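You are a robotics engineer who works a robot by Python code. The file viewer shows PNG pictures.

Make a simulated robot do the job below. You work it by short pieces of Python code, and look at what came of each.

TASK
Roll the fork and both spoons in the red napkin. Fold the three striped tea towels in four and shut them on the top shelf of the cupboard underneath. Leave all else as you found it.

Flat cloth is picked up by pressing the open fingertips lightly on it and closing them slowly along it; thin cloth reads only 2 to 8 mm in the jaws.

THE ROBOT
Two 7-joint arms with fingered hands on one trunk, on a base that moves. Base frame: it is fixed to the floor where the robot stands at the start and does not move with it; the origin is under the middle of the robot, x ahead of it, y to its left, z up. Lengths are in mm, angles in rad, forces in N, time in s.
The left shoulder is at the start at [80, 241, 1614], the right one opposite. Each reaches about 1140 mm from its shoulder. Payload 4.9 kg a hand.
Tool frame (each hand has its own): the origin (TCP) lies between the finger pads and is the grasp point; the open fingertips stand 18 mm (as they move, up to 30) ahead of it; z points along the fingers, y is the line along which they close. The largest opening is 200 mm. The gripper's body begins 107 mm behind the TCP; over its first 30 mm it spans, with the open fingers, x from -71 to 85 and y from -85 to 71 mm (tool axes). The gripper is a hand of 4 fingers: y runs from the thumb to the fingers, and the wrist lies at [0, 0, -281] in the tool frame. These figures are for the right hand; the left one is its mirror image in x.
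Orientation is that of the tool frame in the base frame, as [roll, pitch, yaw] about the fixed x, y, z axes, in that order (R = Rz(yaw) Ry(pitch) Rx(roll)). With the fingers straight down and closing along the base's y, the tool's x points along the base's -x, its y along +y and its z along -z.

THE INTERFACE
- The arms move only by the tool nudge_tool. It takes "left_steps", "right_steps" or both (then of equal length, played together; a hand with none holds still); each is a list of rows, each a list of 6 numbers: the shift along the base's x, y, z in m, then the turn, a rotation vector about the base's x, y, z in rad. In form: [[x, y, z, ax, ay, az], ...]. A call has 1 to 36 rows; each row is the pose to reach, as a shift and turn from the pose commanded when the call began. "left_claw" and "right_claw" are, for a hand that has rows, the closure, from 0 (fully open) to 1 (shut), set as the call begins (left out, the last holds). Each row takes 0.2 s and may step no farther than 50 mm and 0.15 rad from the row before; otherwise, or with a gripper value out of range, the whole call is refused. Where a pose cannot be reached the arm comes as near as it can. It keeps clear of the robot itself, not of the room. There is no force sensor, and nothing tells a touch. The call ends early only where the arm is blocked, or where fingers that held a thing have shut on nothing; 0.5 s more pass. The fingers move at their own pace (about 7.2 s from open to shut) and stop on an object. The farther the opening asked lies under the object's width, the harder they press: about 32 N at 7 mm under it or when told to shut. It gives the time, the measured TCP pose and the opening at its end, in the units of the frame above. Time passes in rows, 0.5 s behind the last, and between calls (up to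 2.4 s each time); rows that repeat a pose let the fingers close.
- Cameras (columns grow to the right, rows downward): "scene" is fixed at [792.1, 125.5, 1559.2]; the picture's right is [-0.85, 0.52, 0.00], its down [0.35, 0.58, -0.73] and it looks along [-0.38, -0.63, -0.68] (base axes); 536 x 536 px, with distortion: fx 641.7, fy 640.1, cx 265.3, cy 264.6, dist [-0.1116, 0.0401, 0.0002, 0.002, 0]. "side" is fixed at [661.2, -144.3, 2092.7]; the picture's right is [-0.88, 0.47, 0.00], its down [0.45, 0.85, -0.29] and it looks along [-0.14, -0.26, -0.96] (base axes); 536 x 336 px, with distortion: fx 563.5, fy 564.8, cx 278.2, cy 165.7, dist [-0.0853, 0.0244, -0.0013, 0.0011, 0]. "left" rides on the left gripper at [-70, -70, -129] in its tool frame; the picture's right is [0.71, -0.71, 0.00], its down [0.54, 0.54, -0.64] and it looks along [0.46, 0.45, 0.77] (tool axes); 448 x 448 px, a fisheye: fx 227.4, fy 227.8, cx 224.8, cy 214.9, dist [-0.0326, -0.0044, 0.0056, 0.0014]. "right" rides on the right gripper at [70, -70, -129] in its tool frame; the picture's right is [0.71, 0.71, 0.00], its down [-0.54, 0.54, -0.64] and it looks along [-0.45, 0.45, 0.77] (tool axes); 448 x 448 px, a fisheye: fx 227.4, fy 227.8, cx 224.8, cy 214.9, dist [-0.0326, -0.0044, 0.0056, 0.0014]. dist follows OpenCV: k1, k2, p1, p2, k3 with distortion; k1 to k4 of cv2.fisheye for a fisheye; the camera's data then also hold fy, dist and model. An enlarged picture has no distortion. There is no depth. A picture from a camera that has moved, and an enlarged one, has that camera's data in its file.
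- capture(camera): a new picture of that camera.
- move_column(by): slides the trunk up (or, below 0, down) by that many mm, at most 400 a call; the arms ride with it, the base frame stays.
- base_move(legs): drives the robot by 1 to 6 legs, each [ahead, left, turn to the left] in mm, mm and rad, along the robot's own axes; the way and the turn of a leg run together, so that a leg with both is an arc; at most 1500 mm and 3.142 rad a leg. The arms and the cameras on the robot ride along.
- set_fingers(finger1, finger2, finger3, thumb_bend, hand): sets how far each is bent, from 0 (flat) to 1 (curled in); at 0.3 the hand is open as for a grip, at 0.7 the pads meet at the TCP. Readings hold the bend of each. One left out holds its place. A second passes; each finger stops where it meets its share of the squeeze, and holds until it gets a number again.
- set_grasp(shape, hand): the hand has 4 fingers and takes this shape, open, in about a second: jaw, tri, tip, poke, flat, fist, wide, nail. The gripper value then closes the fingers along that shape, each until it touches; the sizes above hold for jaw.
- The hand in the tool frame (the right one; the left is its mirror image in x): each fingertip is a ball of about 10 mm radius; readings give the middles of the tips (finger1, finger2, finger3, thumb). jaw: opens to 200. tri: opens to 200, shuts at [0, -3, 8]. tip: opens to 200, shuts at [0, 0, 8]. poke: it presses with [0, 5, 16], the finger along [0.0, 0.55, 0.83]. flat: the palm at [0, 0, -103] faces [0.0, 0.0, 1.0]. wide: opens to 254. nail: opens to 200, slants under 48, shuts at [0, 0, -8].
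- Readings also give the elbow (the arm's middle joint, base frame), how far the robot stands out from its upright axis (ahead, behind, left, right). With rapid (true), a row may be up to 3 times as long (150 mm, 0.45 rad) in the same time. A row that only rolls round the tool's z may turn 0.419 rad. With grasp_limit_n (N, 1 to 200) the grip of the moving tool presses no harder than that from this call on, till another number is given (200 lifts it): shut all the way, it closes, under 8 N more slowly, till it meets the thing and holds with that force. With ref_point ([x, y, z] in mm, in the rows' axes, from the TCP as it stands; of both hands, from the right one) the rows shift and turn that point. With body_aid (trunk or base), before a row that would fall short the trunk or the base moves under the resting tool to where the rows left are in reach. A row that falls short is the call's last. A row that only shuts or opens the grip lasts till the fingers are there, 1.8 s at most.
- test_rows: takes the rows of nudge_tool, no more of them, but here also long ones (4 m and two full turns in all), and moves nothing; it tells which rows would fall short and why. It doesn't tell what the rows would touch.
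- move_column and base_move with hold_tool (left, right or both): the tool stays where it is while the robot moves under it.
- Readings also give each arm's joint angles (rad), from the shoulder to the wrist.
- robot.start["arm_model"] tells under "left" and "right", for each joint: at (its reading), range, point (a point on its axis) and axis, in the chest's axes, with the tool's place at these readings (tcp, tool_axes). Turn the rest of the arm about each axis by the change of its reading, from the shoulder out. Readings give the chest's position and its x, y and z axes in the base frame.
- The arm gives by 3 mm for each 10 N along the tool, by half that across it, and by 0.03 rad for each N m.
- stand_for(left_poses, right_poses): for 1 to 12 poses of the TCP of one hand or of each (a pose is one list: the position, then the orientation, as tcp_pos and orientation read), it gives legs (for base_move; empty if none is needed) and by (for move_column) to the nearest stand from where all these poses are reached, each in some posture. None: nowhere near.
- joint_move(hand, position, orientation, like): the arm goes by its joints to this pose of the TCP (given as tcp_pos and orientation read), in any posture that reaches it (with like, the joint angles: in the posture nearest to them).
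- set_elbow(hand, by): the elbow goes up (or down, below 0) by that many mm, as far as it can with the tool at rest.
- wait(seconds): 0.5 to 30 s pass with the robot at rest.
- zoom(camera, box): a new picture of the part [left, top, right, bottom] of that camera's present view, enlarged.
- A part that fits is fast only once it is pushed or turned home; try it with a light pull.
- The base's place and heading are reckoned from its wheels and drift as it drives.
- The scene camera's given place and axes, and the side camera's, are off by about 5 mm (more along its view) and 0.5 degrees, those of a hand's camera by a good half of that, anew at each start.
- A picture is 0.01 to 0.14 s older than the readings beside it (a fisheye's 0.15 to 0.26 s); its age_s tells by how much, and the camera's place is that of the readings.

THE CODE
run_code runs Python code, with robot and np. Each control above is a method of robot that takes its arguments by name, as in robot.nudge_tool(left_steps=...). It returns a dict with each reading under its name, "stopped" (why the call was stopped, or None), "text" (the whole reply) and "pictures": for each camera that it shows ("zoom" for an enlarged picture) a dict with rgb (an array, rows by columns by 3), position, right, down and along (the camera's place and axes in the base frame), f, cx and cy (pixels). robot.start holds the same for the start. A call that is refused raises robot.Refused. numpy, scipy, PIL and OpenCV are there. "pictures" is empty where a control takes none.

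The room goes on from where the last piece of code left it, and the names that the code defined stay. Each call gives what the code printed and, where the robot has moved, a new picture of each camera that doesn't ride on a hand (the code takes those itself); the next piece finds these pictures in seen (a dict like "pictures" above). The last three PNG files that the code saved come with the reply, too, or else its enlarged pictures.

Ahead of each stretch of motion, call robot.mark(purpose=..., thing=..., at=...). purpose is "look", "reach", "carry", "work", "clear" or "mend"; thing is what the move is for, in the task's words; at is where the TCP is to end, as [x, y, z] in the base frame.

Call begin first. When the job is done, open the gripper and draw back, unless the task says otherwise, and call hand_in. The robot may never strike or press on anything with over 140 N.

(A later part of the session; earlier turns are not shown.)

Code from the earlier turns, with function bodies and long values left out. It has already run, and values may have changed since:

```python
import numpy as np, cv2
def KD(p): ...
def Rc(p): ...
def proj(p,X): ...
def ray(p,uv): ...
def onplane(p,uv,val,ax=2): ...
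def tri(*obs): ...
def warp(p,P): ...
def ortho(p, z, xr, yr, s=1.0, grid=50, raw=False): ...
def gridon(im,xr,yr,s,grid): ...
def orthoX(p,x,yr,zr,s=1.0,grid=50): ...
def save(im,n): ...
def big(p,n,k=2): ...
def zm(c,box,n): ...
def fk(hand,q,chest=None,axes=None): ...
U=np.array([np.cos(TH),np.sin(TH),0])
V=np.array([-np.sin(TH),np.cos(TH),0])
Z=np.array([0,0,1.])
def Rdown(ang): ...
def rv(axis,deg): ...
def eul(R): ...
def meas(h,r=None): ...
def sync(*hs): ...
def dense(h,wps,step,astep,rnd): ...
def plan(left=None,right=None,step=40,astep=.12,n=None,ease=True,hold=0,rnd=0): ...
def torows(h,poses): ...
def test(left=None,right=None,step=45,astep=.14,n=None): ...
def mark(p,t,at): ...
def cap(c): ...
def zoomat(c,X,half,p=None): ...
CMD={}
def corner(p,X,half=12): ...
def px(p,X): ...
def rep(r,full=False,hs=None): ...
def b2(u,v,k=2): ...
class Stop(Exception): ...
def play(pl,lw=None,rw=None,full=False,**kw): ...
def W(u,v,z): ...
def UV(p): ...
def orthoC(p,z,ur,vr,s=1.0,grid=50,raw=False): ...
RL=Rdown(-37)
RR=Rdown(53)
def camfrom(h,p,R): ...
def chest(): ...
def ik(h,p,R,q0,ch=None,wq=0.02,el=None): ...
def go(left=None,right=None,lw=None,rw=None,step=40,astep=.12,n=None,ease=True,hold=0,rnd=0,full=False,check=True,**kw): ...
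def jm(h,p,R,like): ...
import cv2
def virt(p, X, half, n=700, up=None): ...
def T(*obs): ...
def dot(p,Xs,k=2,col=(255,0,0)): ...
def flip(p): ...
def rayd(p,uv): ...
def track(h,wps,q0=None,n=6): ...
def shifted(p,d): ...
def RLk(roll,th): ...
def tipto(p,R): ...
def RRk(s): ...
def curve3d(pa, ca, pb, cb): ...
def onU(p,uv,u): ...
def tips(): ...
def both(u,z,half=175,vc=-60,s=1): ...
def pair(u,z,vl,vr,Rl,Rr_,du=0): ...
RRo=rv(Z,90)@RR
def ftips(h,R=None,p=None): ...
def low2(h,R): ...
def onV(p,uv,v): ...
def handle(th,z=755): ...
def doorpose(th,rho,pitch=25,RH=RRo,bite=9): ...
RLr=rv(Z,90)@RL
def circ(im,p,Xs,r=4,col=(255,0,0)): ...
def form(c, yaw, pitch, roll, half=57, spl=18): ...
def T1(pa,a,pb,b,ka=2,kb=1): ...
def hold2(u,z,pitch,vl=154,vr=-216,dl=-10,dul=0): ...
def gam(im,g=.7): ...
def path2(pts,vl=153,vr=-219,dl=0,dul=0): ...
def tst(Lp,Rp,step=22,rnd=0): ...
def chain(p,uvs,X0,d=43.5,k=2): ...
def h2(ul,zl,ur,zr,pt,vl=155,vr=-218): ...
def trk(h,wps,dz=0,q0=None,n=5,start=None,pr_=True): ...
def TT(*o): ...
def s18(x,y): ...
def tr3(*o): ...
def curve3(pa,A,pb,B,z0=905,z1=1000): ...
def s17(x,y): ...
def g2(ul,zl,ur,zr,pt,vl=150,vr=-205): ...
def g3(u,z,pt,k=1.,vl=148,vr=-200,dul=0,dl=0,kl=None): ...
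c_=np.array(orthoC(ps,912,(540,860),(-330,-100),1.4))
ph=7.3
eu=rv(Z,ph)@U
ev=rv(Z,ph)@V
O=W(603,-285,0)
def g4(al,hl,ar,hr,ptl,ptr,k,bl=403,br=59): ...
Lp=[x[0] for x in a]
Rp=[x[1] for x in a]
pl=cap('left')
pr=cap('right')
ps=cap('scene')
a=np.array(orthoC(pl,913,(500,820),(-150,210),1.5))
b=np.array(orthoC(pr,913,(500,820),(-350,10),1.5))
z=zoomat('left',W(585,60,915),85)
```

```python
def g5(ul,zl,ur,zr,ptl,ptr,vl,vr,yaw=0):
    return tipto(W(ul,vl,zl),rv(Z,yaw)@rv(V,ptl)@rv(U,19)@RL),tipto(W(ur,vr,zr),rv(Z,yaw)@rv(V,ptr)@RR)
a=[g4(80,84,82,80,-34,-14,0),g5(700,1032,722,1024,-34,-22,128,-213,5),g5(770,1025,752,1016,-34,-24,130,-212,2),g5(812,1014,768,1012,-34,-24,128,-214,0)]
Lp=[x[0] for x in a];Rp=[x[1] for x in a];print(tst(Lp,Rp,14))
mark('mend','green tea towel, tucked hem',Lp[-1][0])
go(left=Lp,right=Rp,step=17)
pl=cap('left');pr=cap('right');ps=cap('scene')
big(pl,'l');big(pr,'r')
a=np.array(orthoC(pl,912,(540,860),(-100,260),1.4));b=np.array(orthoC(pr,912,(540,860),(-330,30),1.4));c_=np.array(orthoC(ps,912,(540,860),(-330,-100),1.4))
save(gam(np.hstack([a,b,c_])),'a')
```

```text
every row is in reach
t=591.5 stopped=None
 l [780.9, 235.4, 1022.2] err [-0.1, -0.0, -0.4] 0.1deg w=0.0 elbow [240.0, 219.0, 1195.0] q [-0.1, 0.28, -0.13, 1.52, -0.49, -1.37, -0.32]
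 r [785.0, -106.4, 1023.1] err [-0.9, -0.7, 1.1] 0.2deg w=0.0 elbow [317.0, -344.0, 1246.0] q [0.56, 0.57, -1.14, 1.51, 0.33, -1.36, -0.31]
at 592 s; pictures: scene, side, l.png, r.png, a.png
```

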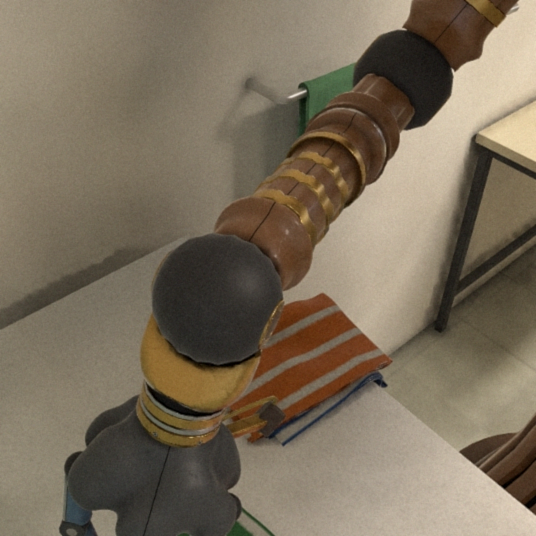

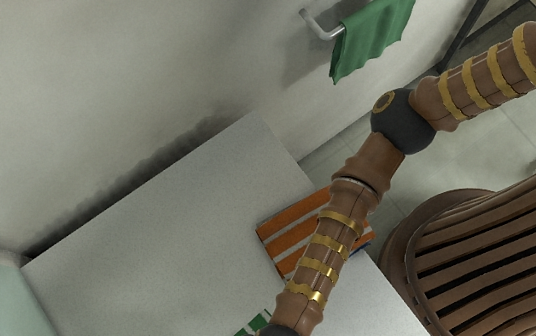

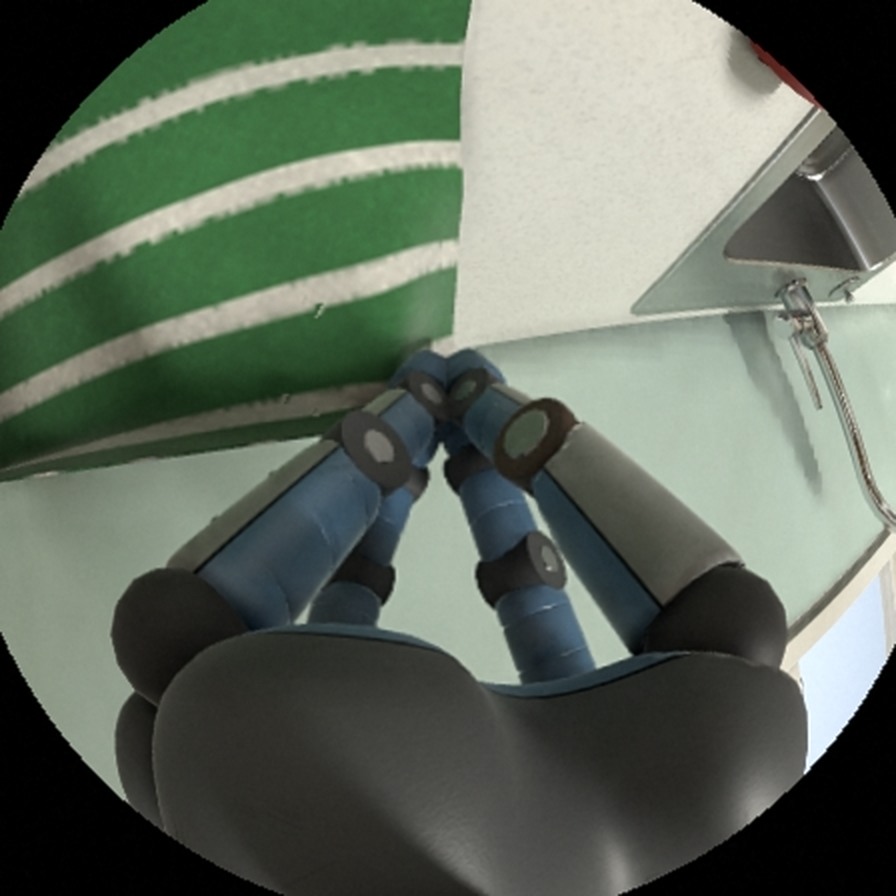

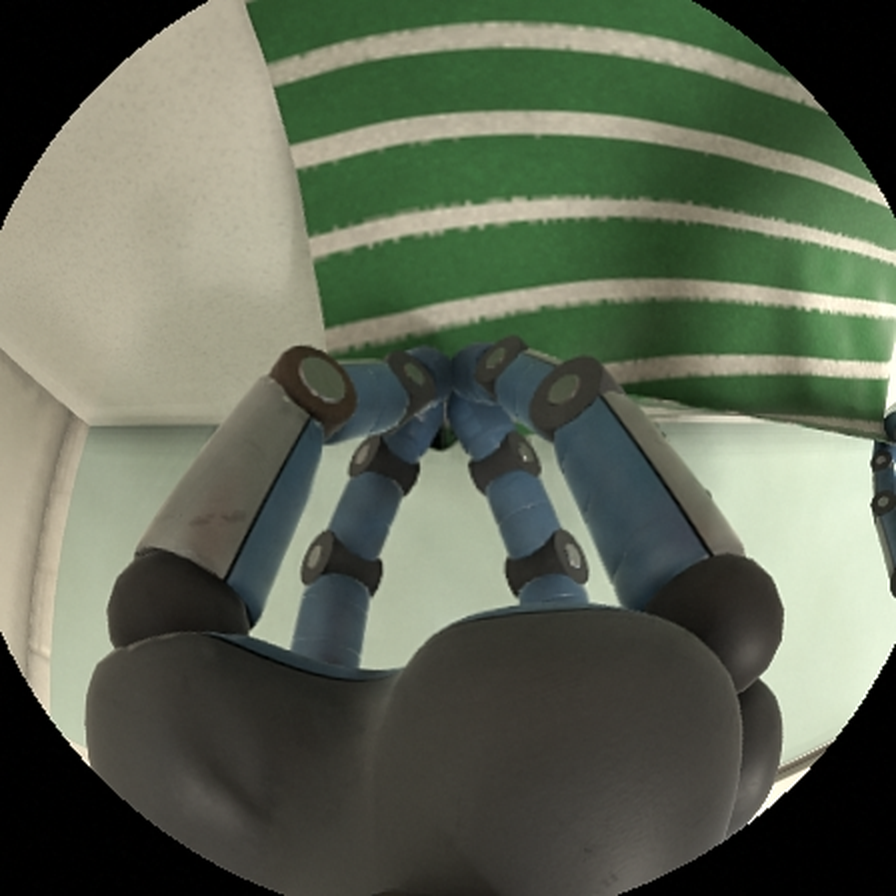

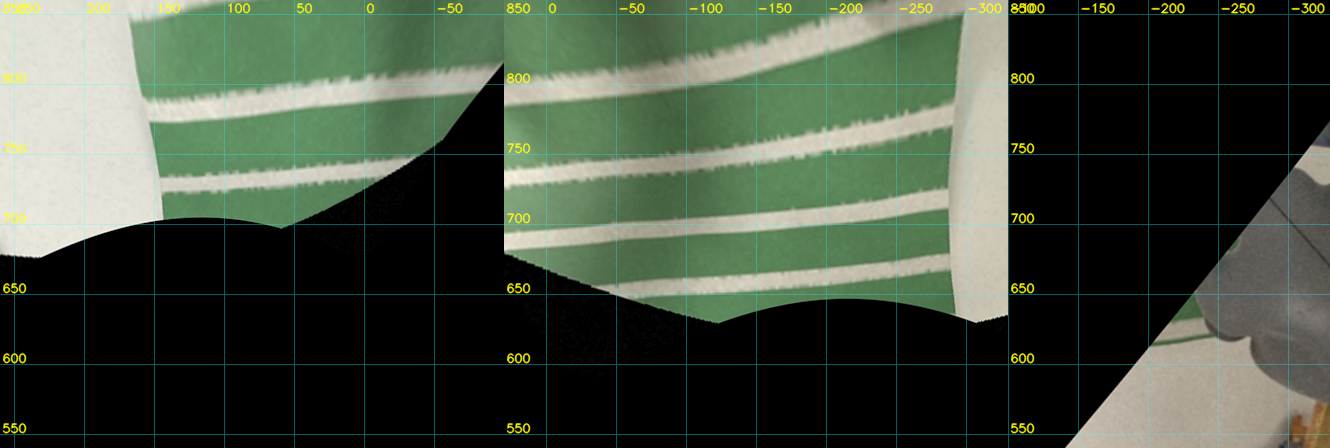

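```python
ph=2.7;eu=rv(Z,ph)@U;ev=rv(Z,ph)@V;O=W(624,-289,0)
def g6(al,hl,ar,hr,ptl,ptr,bl=405,br=61):
    return tipto(O+al*eu+bl*ev+Z*(918+hl),rv(Z,ph)@rv(V,ptl)@rv(U,20)@RL),tipto(O+ar*eu+br*ev+Z*(918+hr),rv(Z,ph)@rv(V,ptr)@RR)
a0=g5(828,1016,770,1013,-34,-24,128,-215,0)
go(left=[a0[0]],right=[a0[1]],n=3)
a=[g6(175,112,138,108,-34,-23,bl=407,br=64),g6(126,118,122,116,-34,-21),g6(86,86,87,84,-34,-16),g6(52,54,53,50,-33,-9),g6(36,38,37,32,-33,-5)]
Lp=[x[0] for x in a];Rp=[x[1] for x in a];print(tst(Lp,Rp,14))
mark('work','green tea towel, first fold',Lp[-1][0])
go(left=Lp,right=Rp,step=15)
pl=cap('left');pr=cap('right');ps=cap('scene')
big(pl,'l');big(pr,'r')
a=np.array(orthoC(pl,913,(520,840),(-150,210),1.5));b=np.array(orthoC(pr,913,(520,840),(-350,10),1.5))
save(gam(np.hstack([a,b])),'a')
```

```text
t=594.6 stopped=None
 l [797.1, 238.0, 1024.3] err [0.2, 0.4, -0.3] 0.1deg w=0.0 elbow [255.0, 218.0, 1201.0] q [-0.1, 0.31, -0.13, 1.48, -0.49, -1.36, -0.32]
 r [787.1, -106.8, 1023.7] err [-0.9, -0.4, 0.7] 0.3deg w=0.0 elbow [318.0, -344.0, 1247.0] q [0.56, 0.57, -1.14, 1.51, 0.33, -1.36, -0.31]
every row is in reach
t=598.5 stopped=None
 l [612.7, 200.7, 964.2] err [-0.8, 0.1, -0.5] 0.2deg w=0.0 elbow [99.0, 230.0, 1165.0] q [-0.18, -0.04, -0.19, 1.77, -0.61, -1.44, -0.13]
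 r [680.9, -133.2, 961.7] err [-1.3, -0.5, 0.7] 0.4deg w=0.0 elbow [292.0, -346.0, 1232.0] q [0.62, 0.51, -1.18, 1.49, 0.44, -1.6, -0.4]
at 599 s; pictures: scene, side, l.png, r.png, a.png
```

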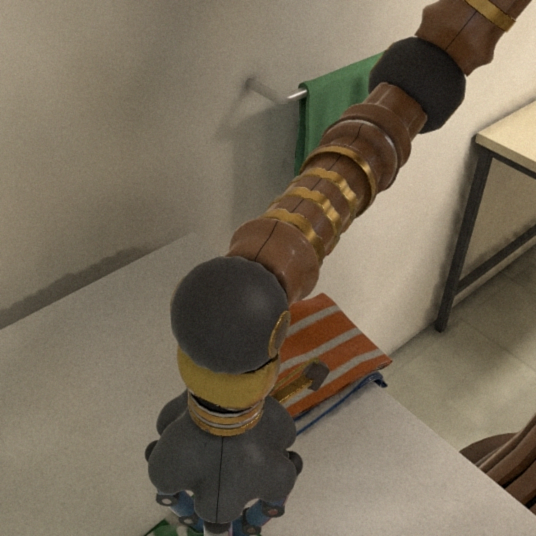

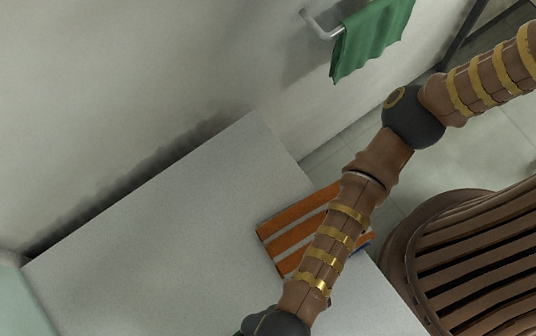

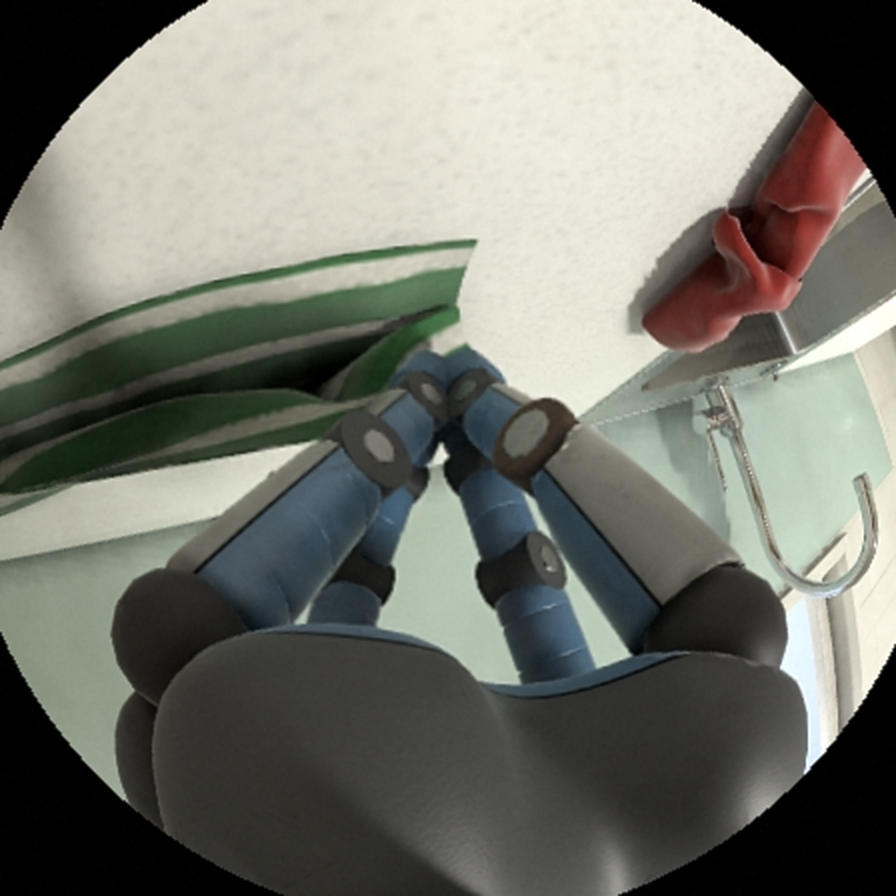

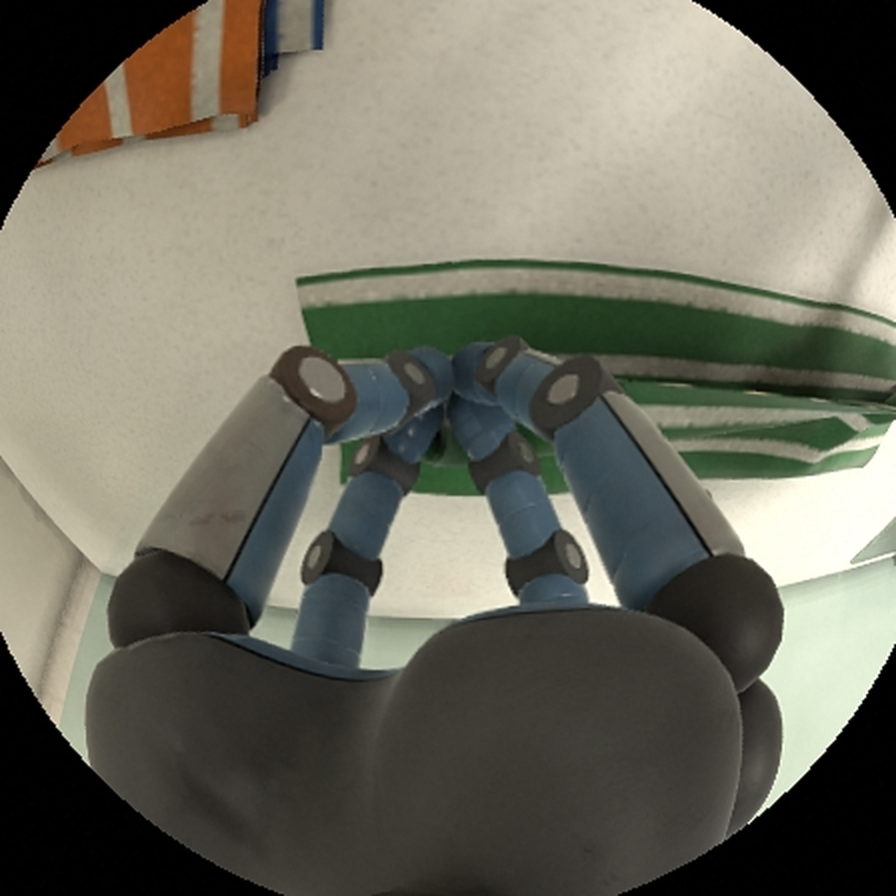

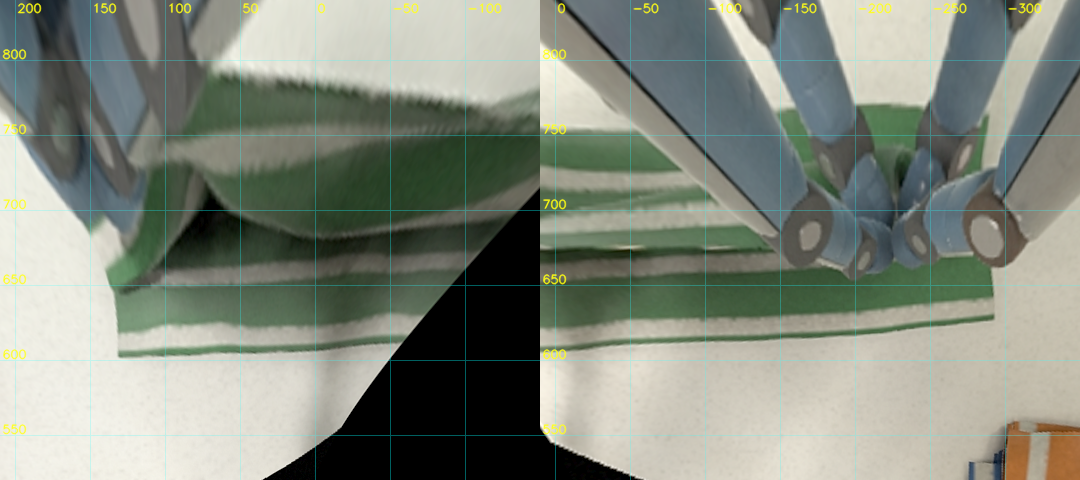

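```python
tl=tips()[0];print(UV(tl).round(),np.array([UV(x) for x in ftips('left')]).round())
for zz in (925,935,945,955): print(zz,UV(onplane(pl,b2(458,307),zz)).round(),UV(onplane(pl,b2(330,395),zz)).round())
z=zoomat('left',tl-Z*12,55);save(gam(cv2.resize(flip(z)['rgb'],None,fx=2,fy=2,interpolation=cv2.INTER_CUBIC),.6),'lz')
z=zoomat('right',tl+W(20,-30,-20),90);save(gam(cv2.resize(flip(z)['rgb'],None,fx=2,fy=2,interpolation=cv2.INTER_CUBIC),.6),'rz')
```

```text
[641. 117. 956.] [[638. 110. 951.]
 [652. 110. 958.]
 [647. 122. 960.]
 [636. 122. 954.]]
925 [628. 127. 925.] [691.  77. 925.]
935 [612. 120. 935.] [667.  76. 935.]
945 [596. 112. 945.] [644.  74. 945.]
955 [579. 105. 955.] [620.  72. 955.]
at 601 s; pictures: lz.png, rz.png
```

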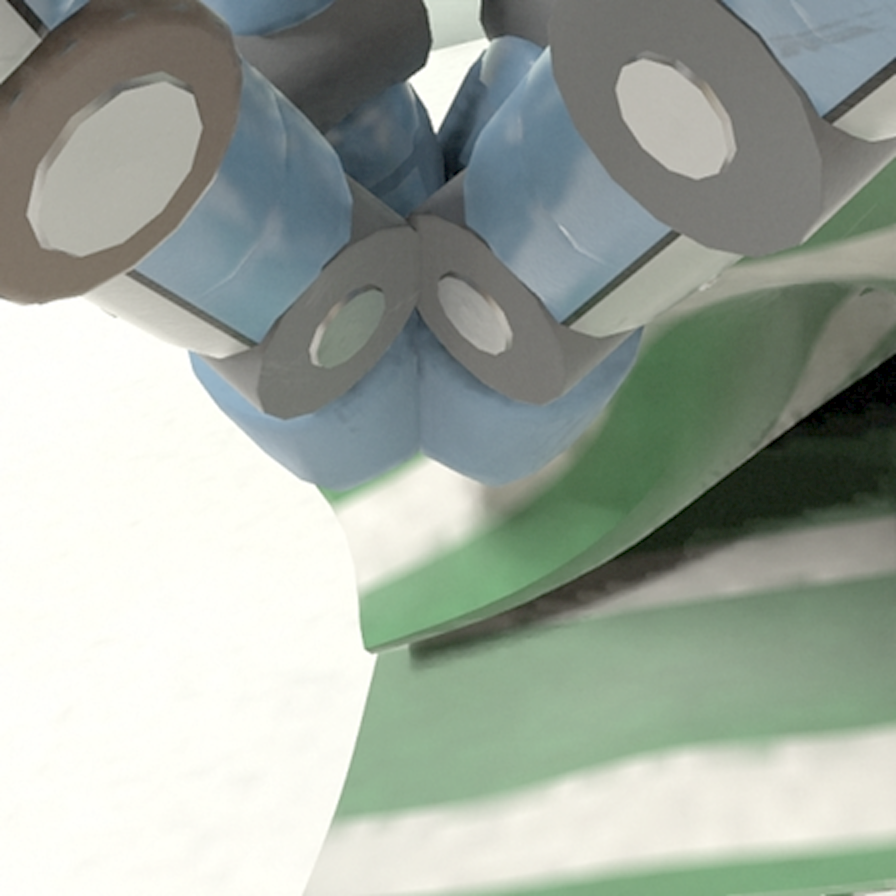

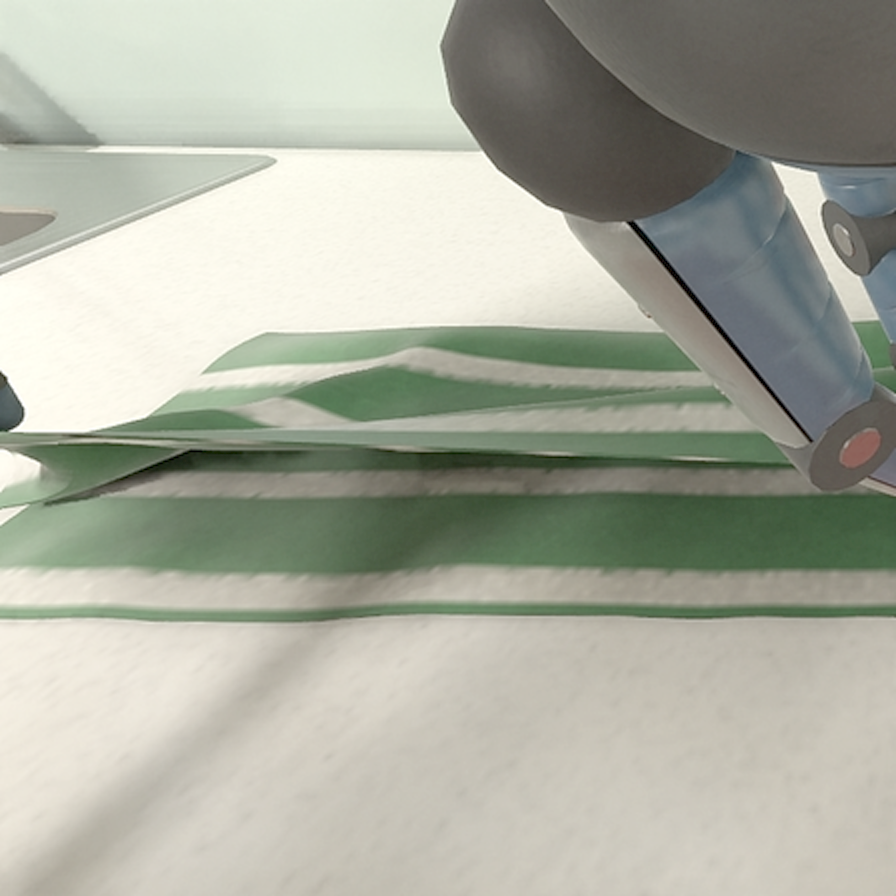

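```python
def g7(ul,zl,ur,zr,ptl,ptr,vl=108,vr=-233):
    return tipto(W(ul,vl,zl),rv(Z,3)@rv(V,ptl)@rv(U,20)@RL),tipto(W(ur,vr,zr),rv(Z,3)@rv(V,ptr)@RR)
a=[g7(620,946,644,938,-39,-2,111,-231),g7(603,937,632,928,-44,0)]
Lp=[x[0] for x in a];Rp=[x[1] for x in a];print(tst(Lp,Rp,10))
go(left=Lp,right=Rp,step=9)
pl=cap('left');pr=cap('right')
big(pl,'l');big(pr,'r')
a=np.array(orthoC(pl,914,(520,840),(-150,210),1.5));b=np.array(orthoC(pr,914,(520,840),(-350,10),1.5))
save(gam(np.hstack([a,b])),'a')
```

```text
every row is in reach
t=605.2 stopped=None
 l [576.1, 186.1, 944.4] err [0.3, 0.3, -0.0] 0.2deg w=0.0 elbow [40.0, 241.0, 1166.0] q [-0.23, -0.18, -0.23, 1.77, -0.81, -1.26, 0.11]
 r [657.2, -143.3, 939.8] err [-1.1, -0.5, 0.8] 0.6deg w=0.0 elbow [287.0, -344.0, 1229.0] q [0.63, 0.5, -1.18, 1.45, 0.46, -1.63, -0.43]
at 605 s; pictures: scene, side, l.png, r.png, a.png
```

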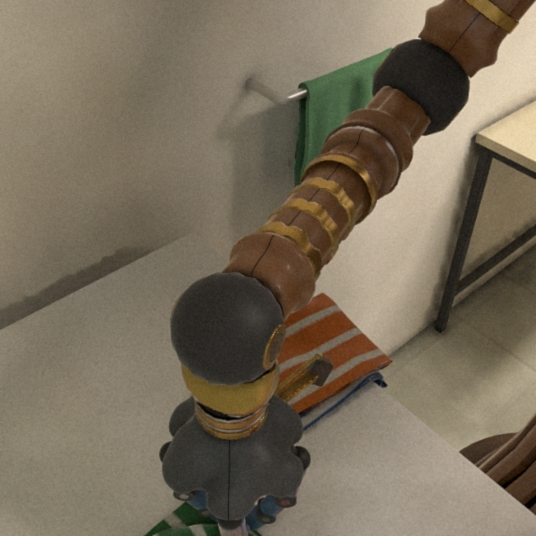

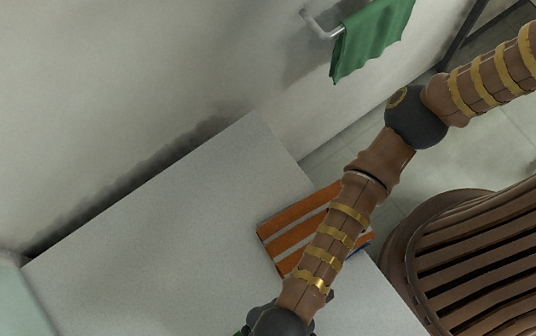

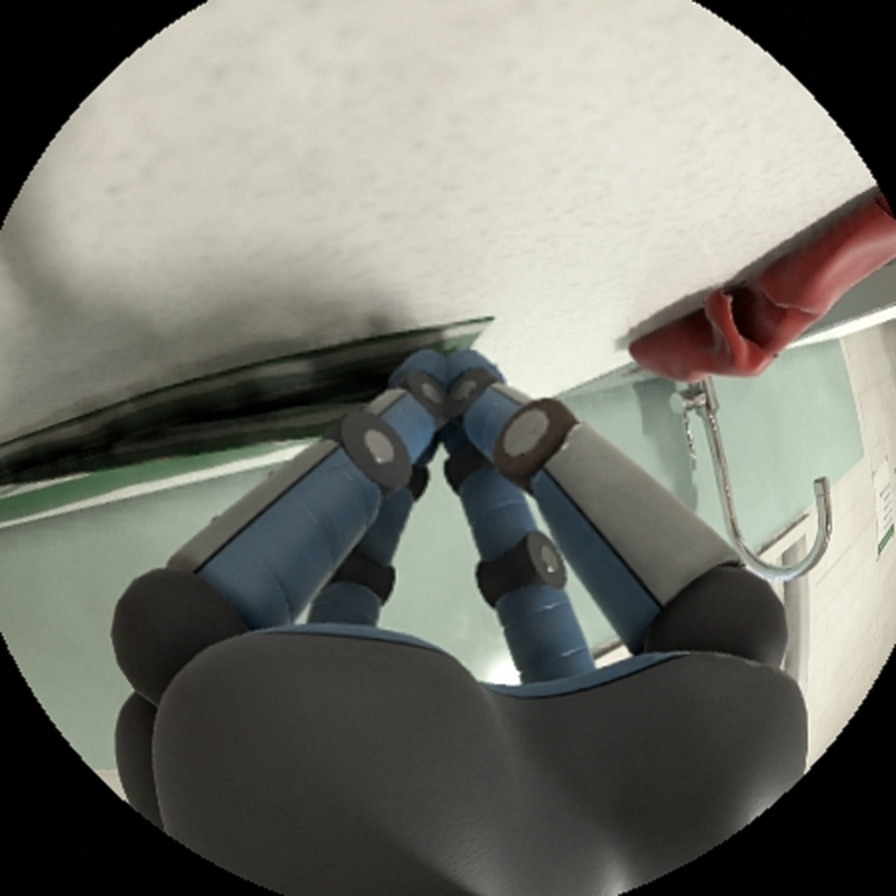

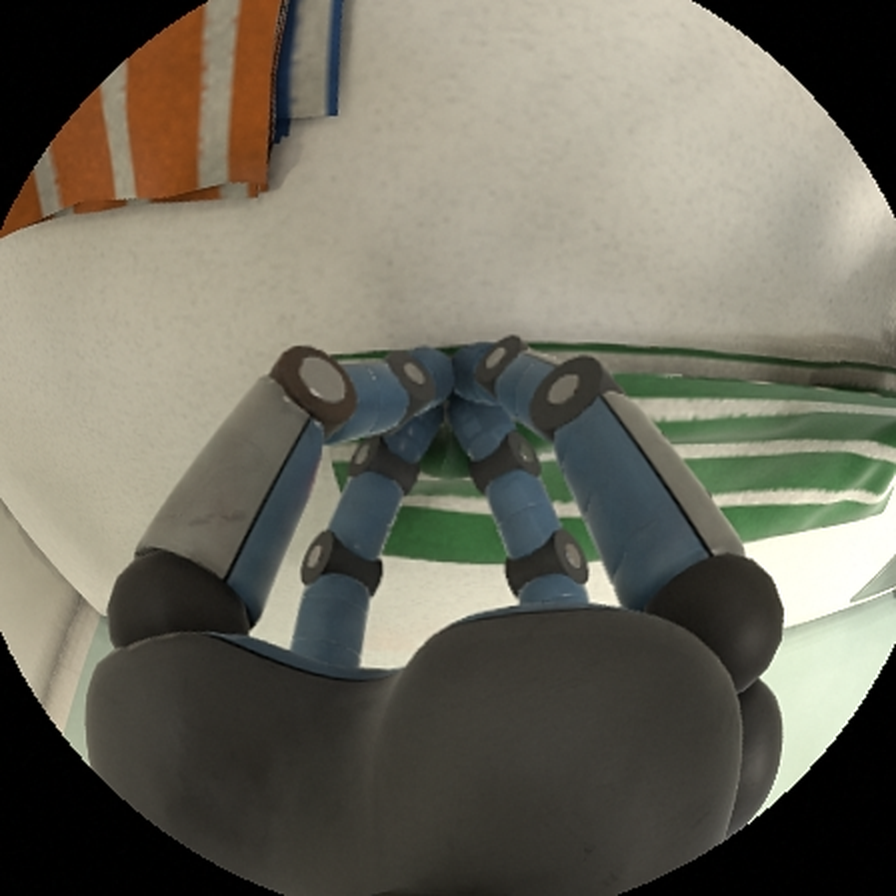

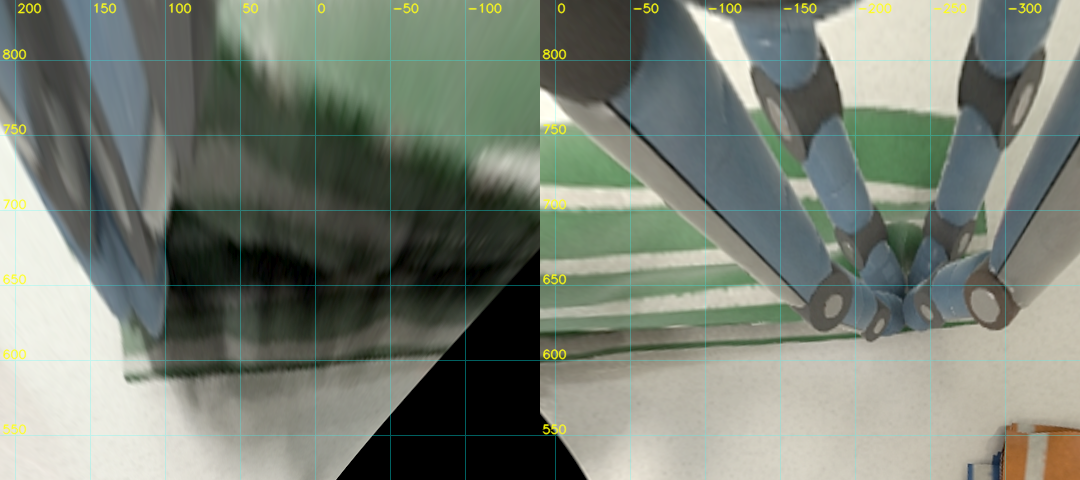

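```python
pL,R_L=CMD['left'];pR,R_R=CMD['right']
mark('clear','green tea towel',pL+Z*70)
go(left=[(pL+W(-2,0,9),R_L)],right=[(pR+Z*2,R_R)],lw=40,rw=60,n=8,ease=False)
go(left=[(pL+W(-8,4,30),R_L),(pL+W(-8,4,78),rv(Z,3)@rv(V,-25)@rv(U,8)@RL)],right=[(pR+Z*30,R_R),(pR+Z*70,R_R)],step=20,astep=.1)
pl=cap('left');pr=cap('right')
big(pl,'l');big(pr,'r')
a=np.array(orthoC(pl,914,(520,840),(-150,210),1.5));b=np.array(orthoC(pr,914,(520,840),(-350,10),1.5))
save(gam(np.hstack([a,b])),'a')
```

```text
t=607.4 stopped=None
 l [573.1, 185.9, 953.1] err [-0.7, 0.4, -0.3] 0.2deg w=41.6 elbow [37.0, 241.0, 1166.0] q [-0.23, -0.18, -0.23, 1.8, -0.81, -1.28, 0.1]
 r [657.3, -143.9, 941.0] err [-1.0, -1.1, 0.0] 0.6deg w=60.3 elbow [287.0, -345.0, 1229.0] q [0.63, 0.5, -1.18, 1.46, 0.46, -1.64, -0.43]
t=609.1 stopped=None
 l [566.6, 189.2, 1021.9] err [-0.7, 0.5, -0.5] 0.3deg w=41.6 elbow [71.0, 237.0, 1165.0] q [-0.14, -0.11, -0.14, 2.05, -0.34, -1.61, -0.36]
 r [658.1, -143.5, 1009.7] err [-0.2, -0.7, 0.7] 0.6deg w=60.3 elbow [298.0, -356.0, 1238.0] q [0.64, 0.54, -1.17, 1.59, 0.5, -1.78, -0.39]
at 609 s; pictures: scene, side, l.png, r.png, a.png
```

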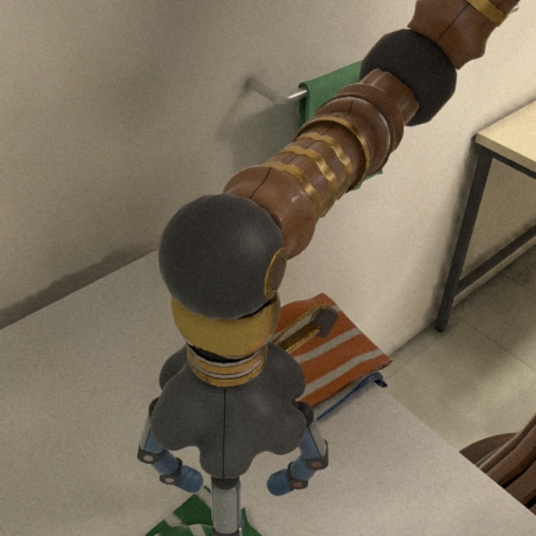

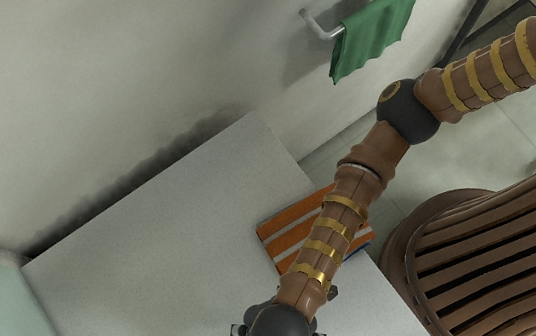

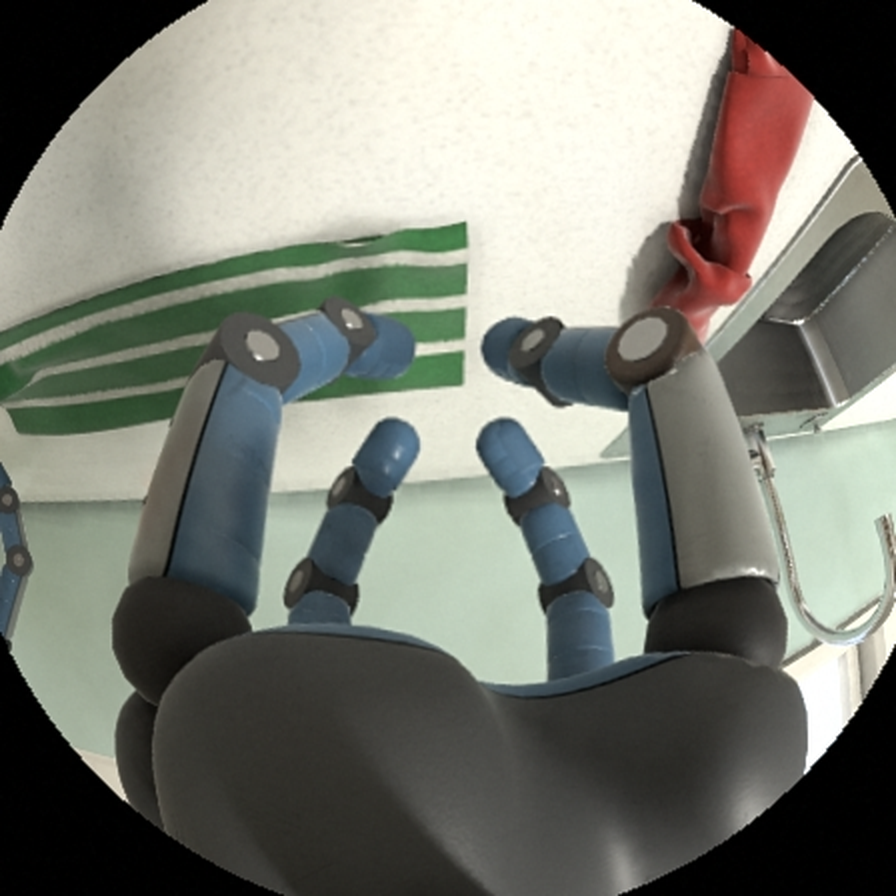

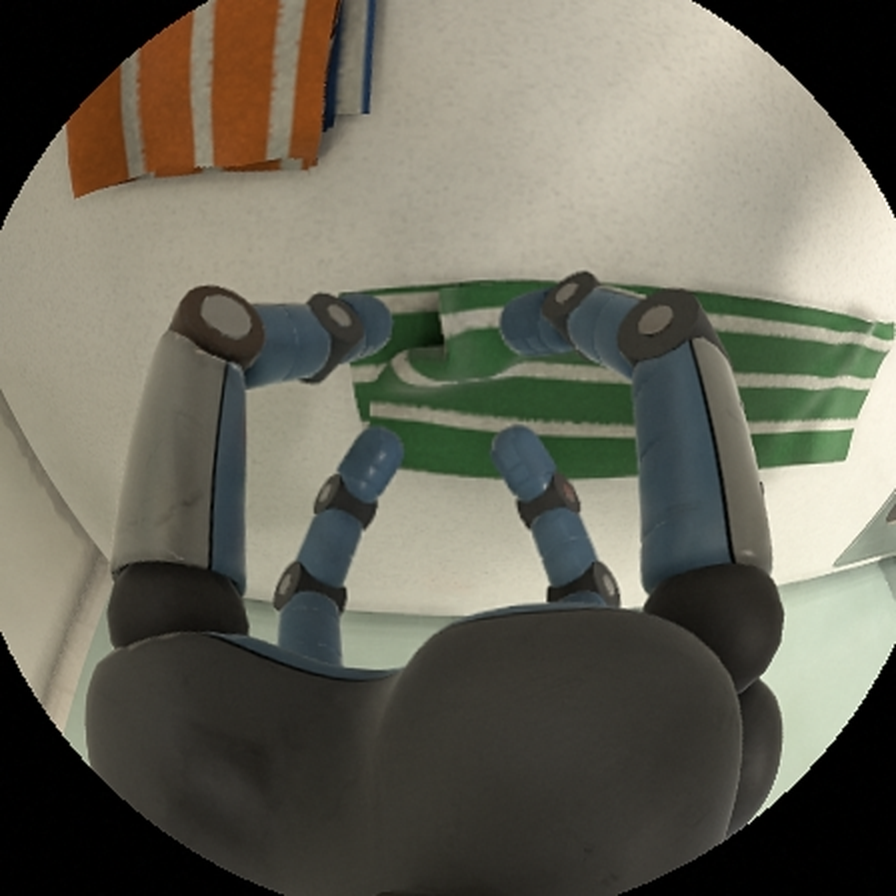

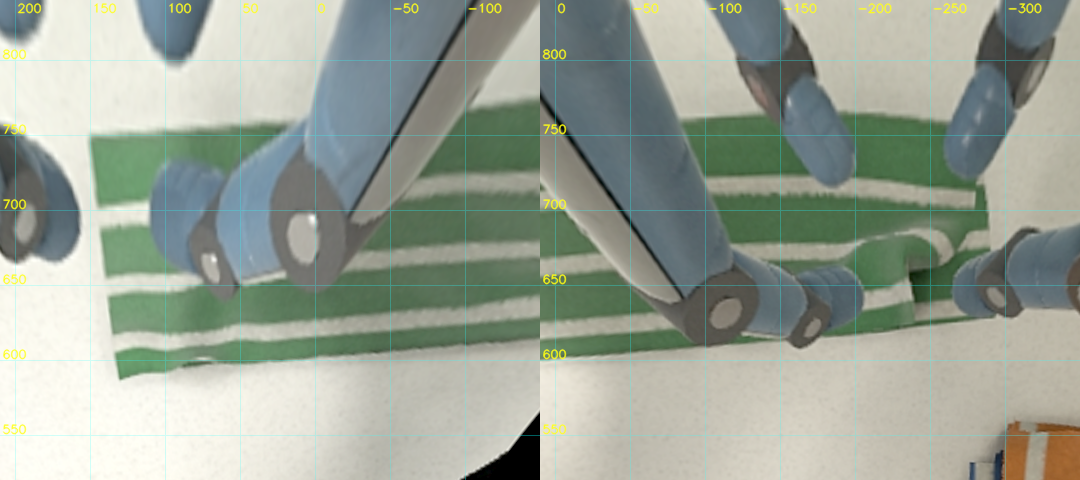

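```python
X=W(660,-245,918)
z=zoomat('right',X,60);ZR=z;save(gam(cv2.resize(z['rgb'],None,fx=2,fy=2,interpolation=cv2.INTER_CUBIC),.55),'rz')
z=zoomat('scene',X,60);save(gam(cv2.resize(z['rgb'],None,fx=1.6,fy=1.6,interpolation=cv2.INTER_CUBIC),.6),'sz')
z=zoomat('left',X,60);save(gam(cv2.resize(z['rgb'],None,fx=1.6,fy=1.6,interpolation=cv2.INTER_CUBIC),.6),'lz')
```

```text
at 609 s; pictures: rz.png, sz.png, lz.png
```

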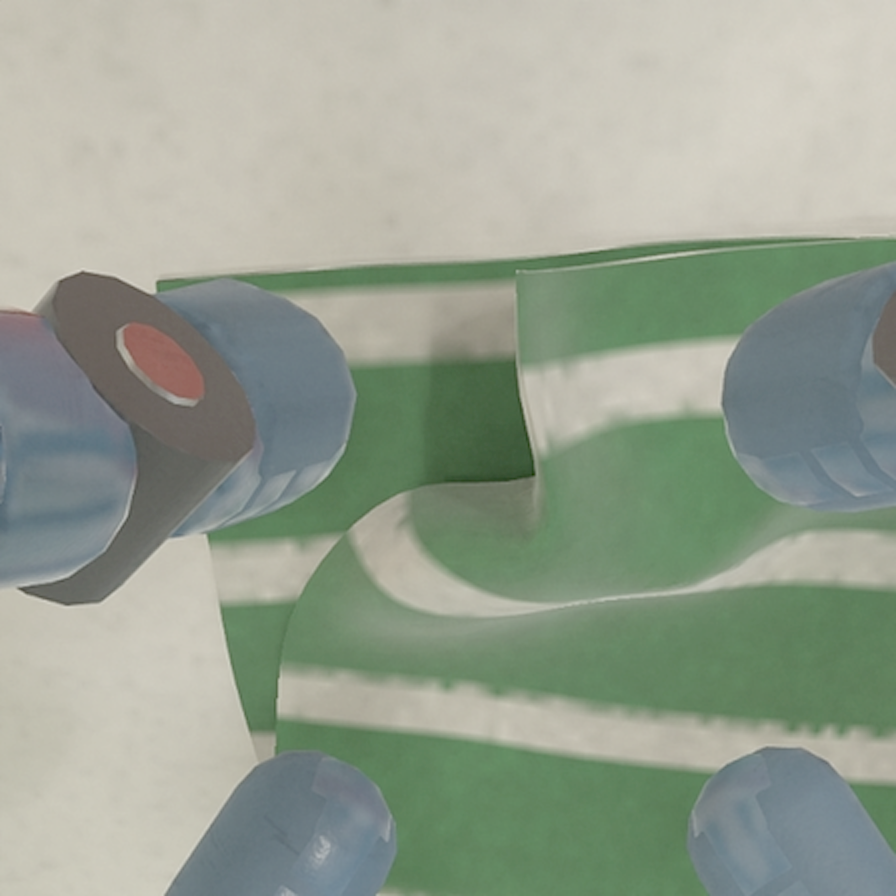

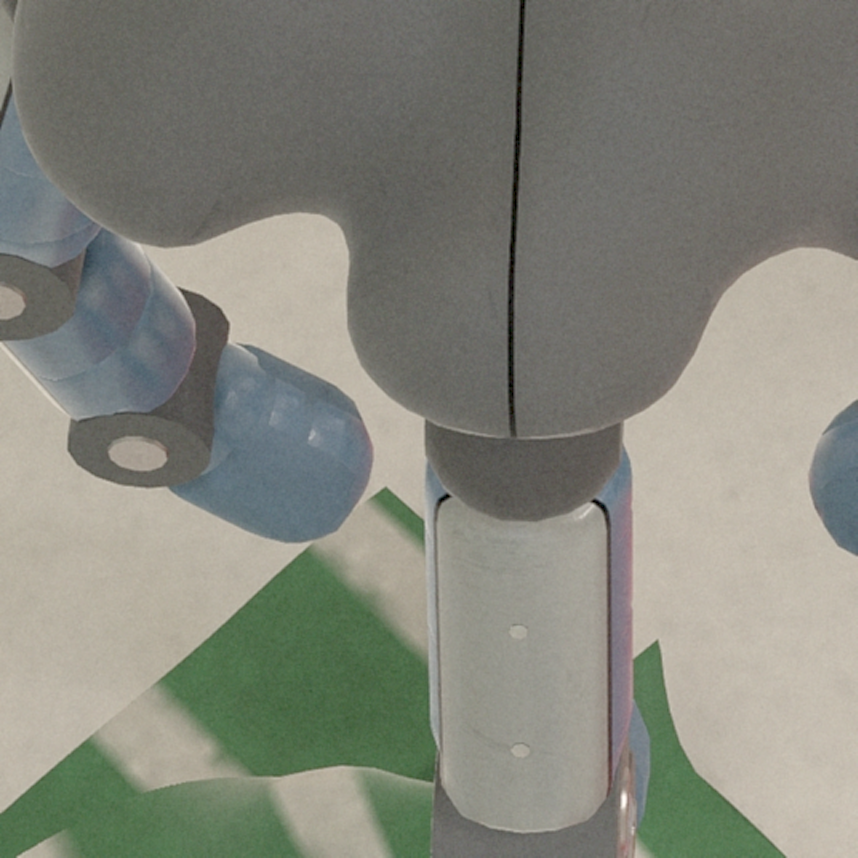

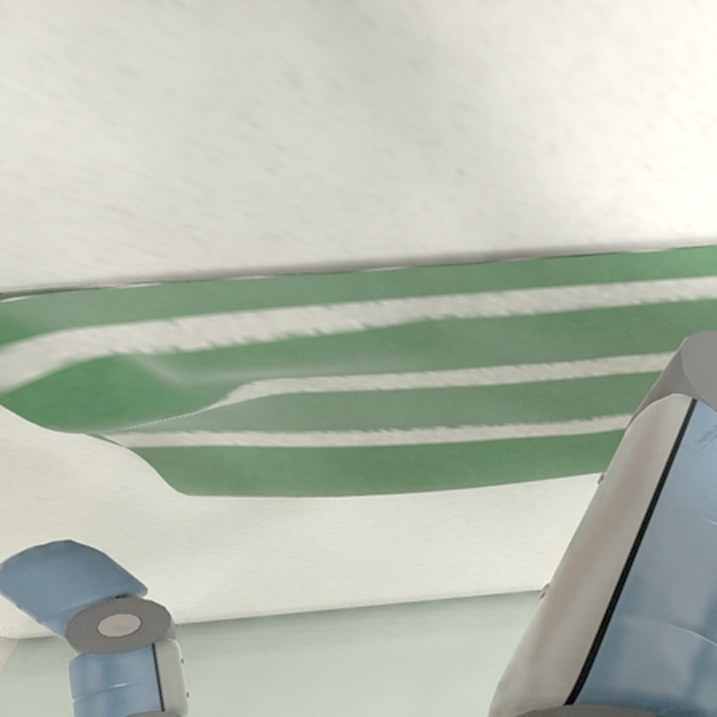

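```python
Y4=rv(Z,4);e4=Y4@U
Lp=[(W(590,20,1000),rv(Z,45)@rv(V,-10)@RL),(W(606,-68,985),rv(Z,80)@RL),(W(607,-80,955),Y4@RLr)]
Rp=[(W(675,-250,1012),rv(Z,35)@RR),(W(720,-268,1012),rv(Z,70)@RR),(W(745,-272,1010),Y4@RRo)]
print(tst(Lp,Rp,30))
mark('reach','green tea towel, middle of the open edge',W(607,-80,928))
go(left=Lp,right=Rp,lw=70,rw=70,step=30,astep=.14)
pl=cap('left');pr=cap('right')
big(pl,'l');big(pr,'r')
a=np.array(orthoC(pl,914,(540,860),(-240,150),1.5));b=np.array(orthoC(pr,914,(540,860),(-330,30),1.5))
save(gam(np.hstack([a,b])),'a')
```

```text
every row is in reach
t=612.9 stopped=None
 l [611.9, 6.1, 954.2] err [-0.3, 0.8, -0.8] 0.3deg w=71.2 elbow [232.0, 180.0, 1195.0] q [-0.36, 0.28, -0.07, 1.49, 0.02, -1.77, 1.43]
 r [774.9, -166.9, 1010.2] err [-0.7, -1.2, 0.2] 0.5deg w=69.7 elbow [417.0, -375.0, 1348.0] q [0.49, 0.91, -1.32, 1.16, 0.88, -1.51, -1.96]
at 613 s; pictures: scene, side, l.png, r.png, a.png
```

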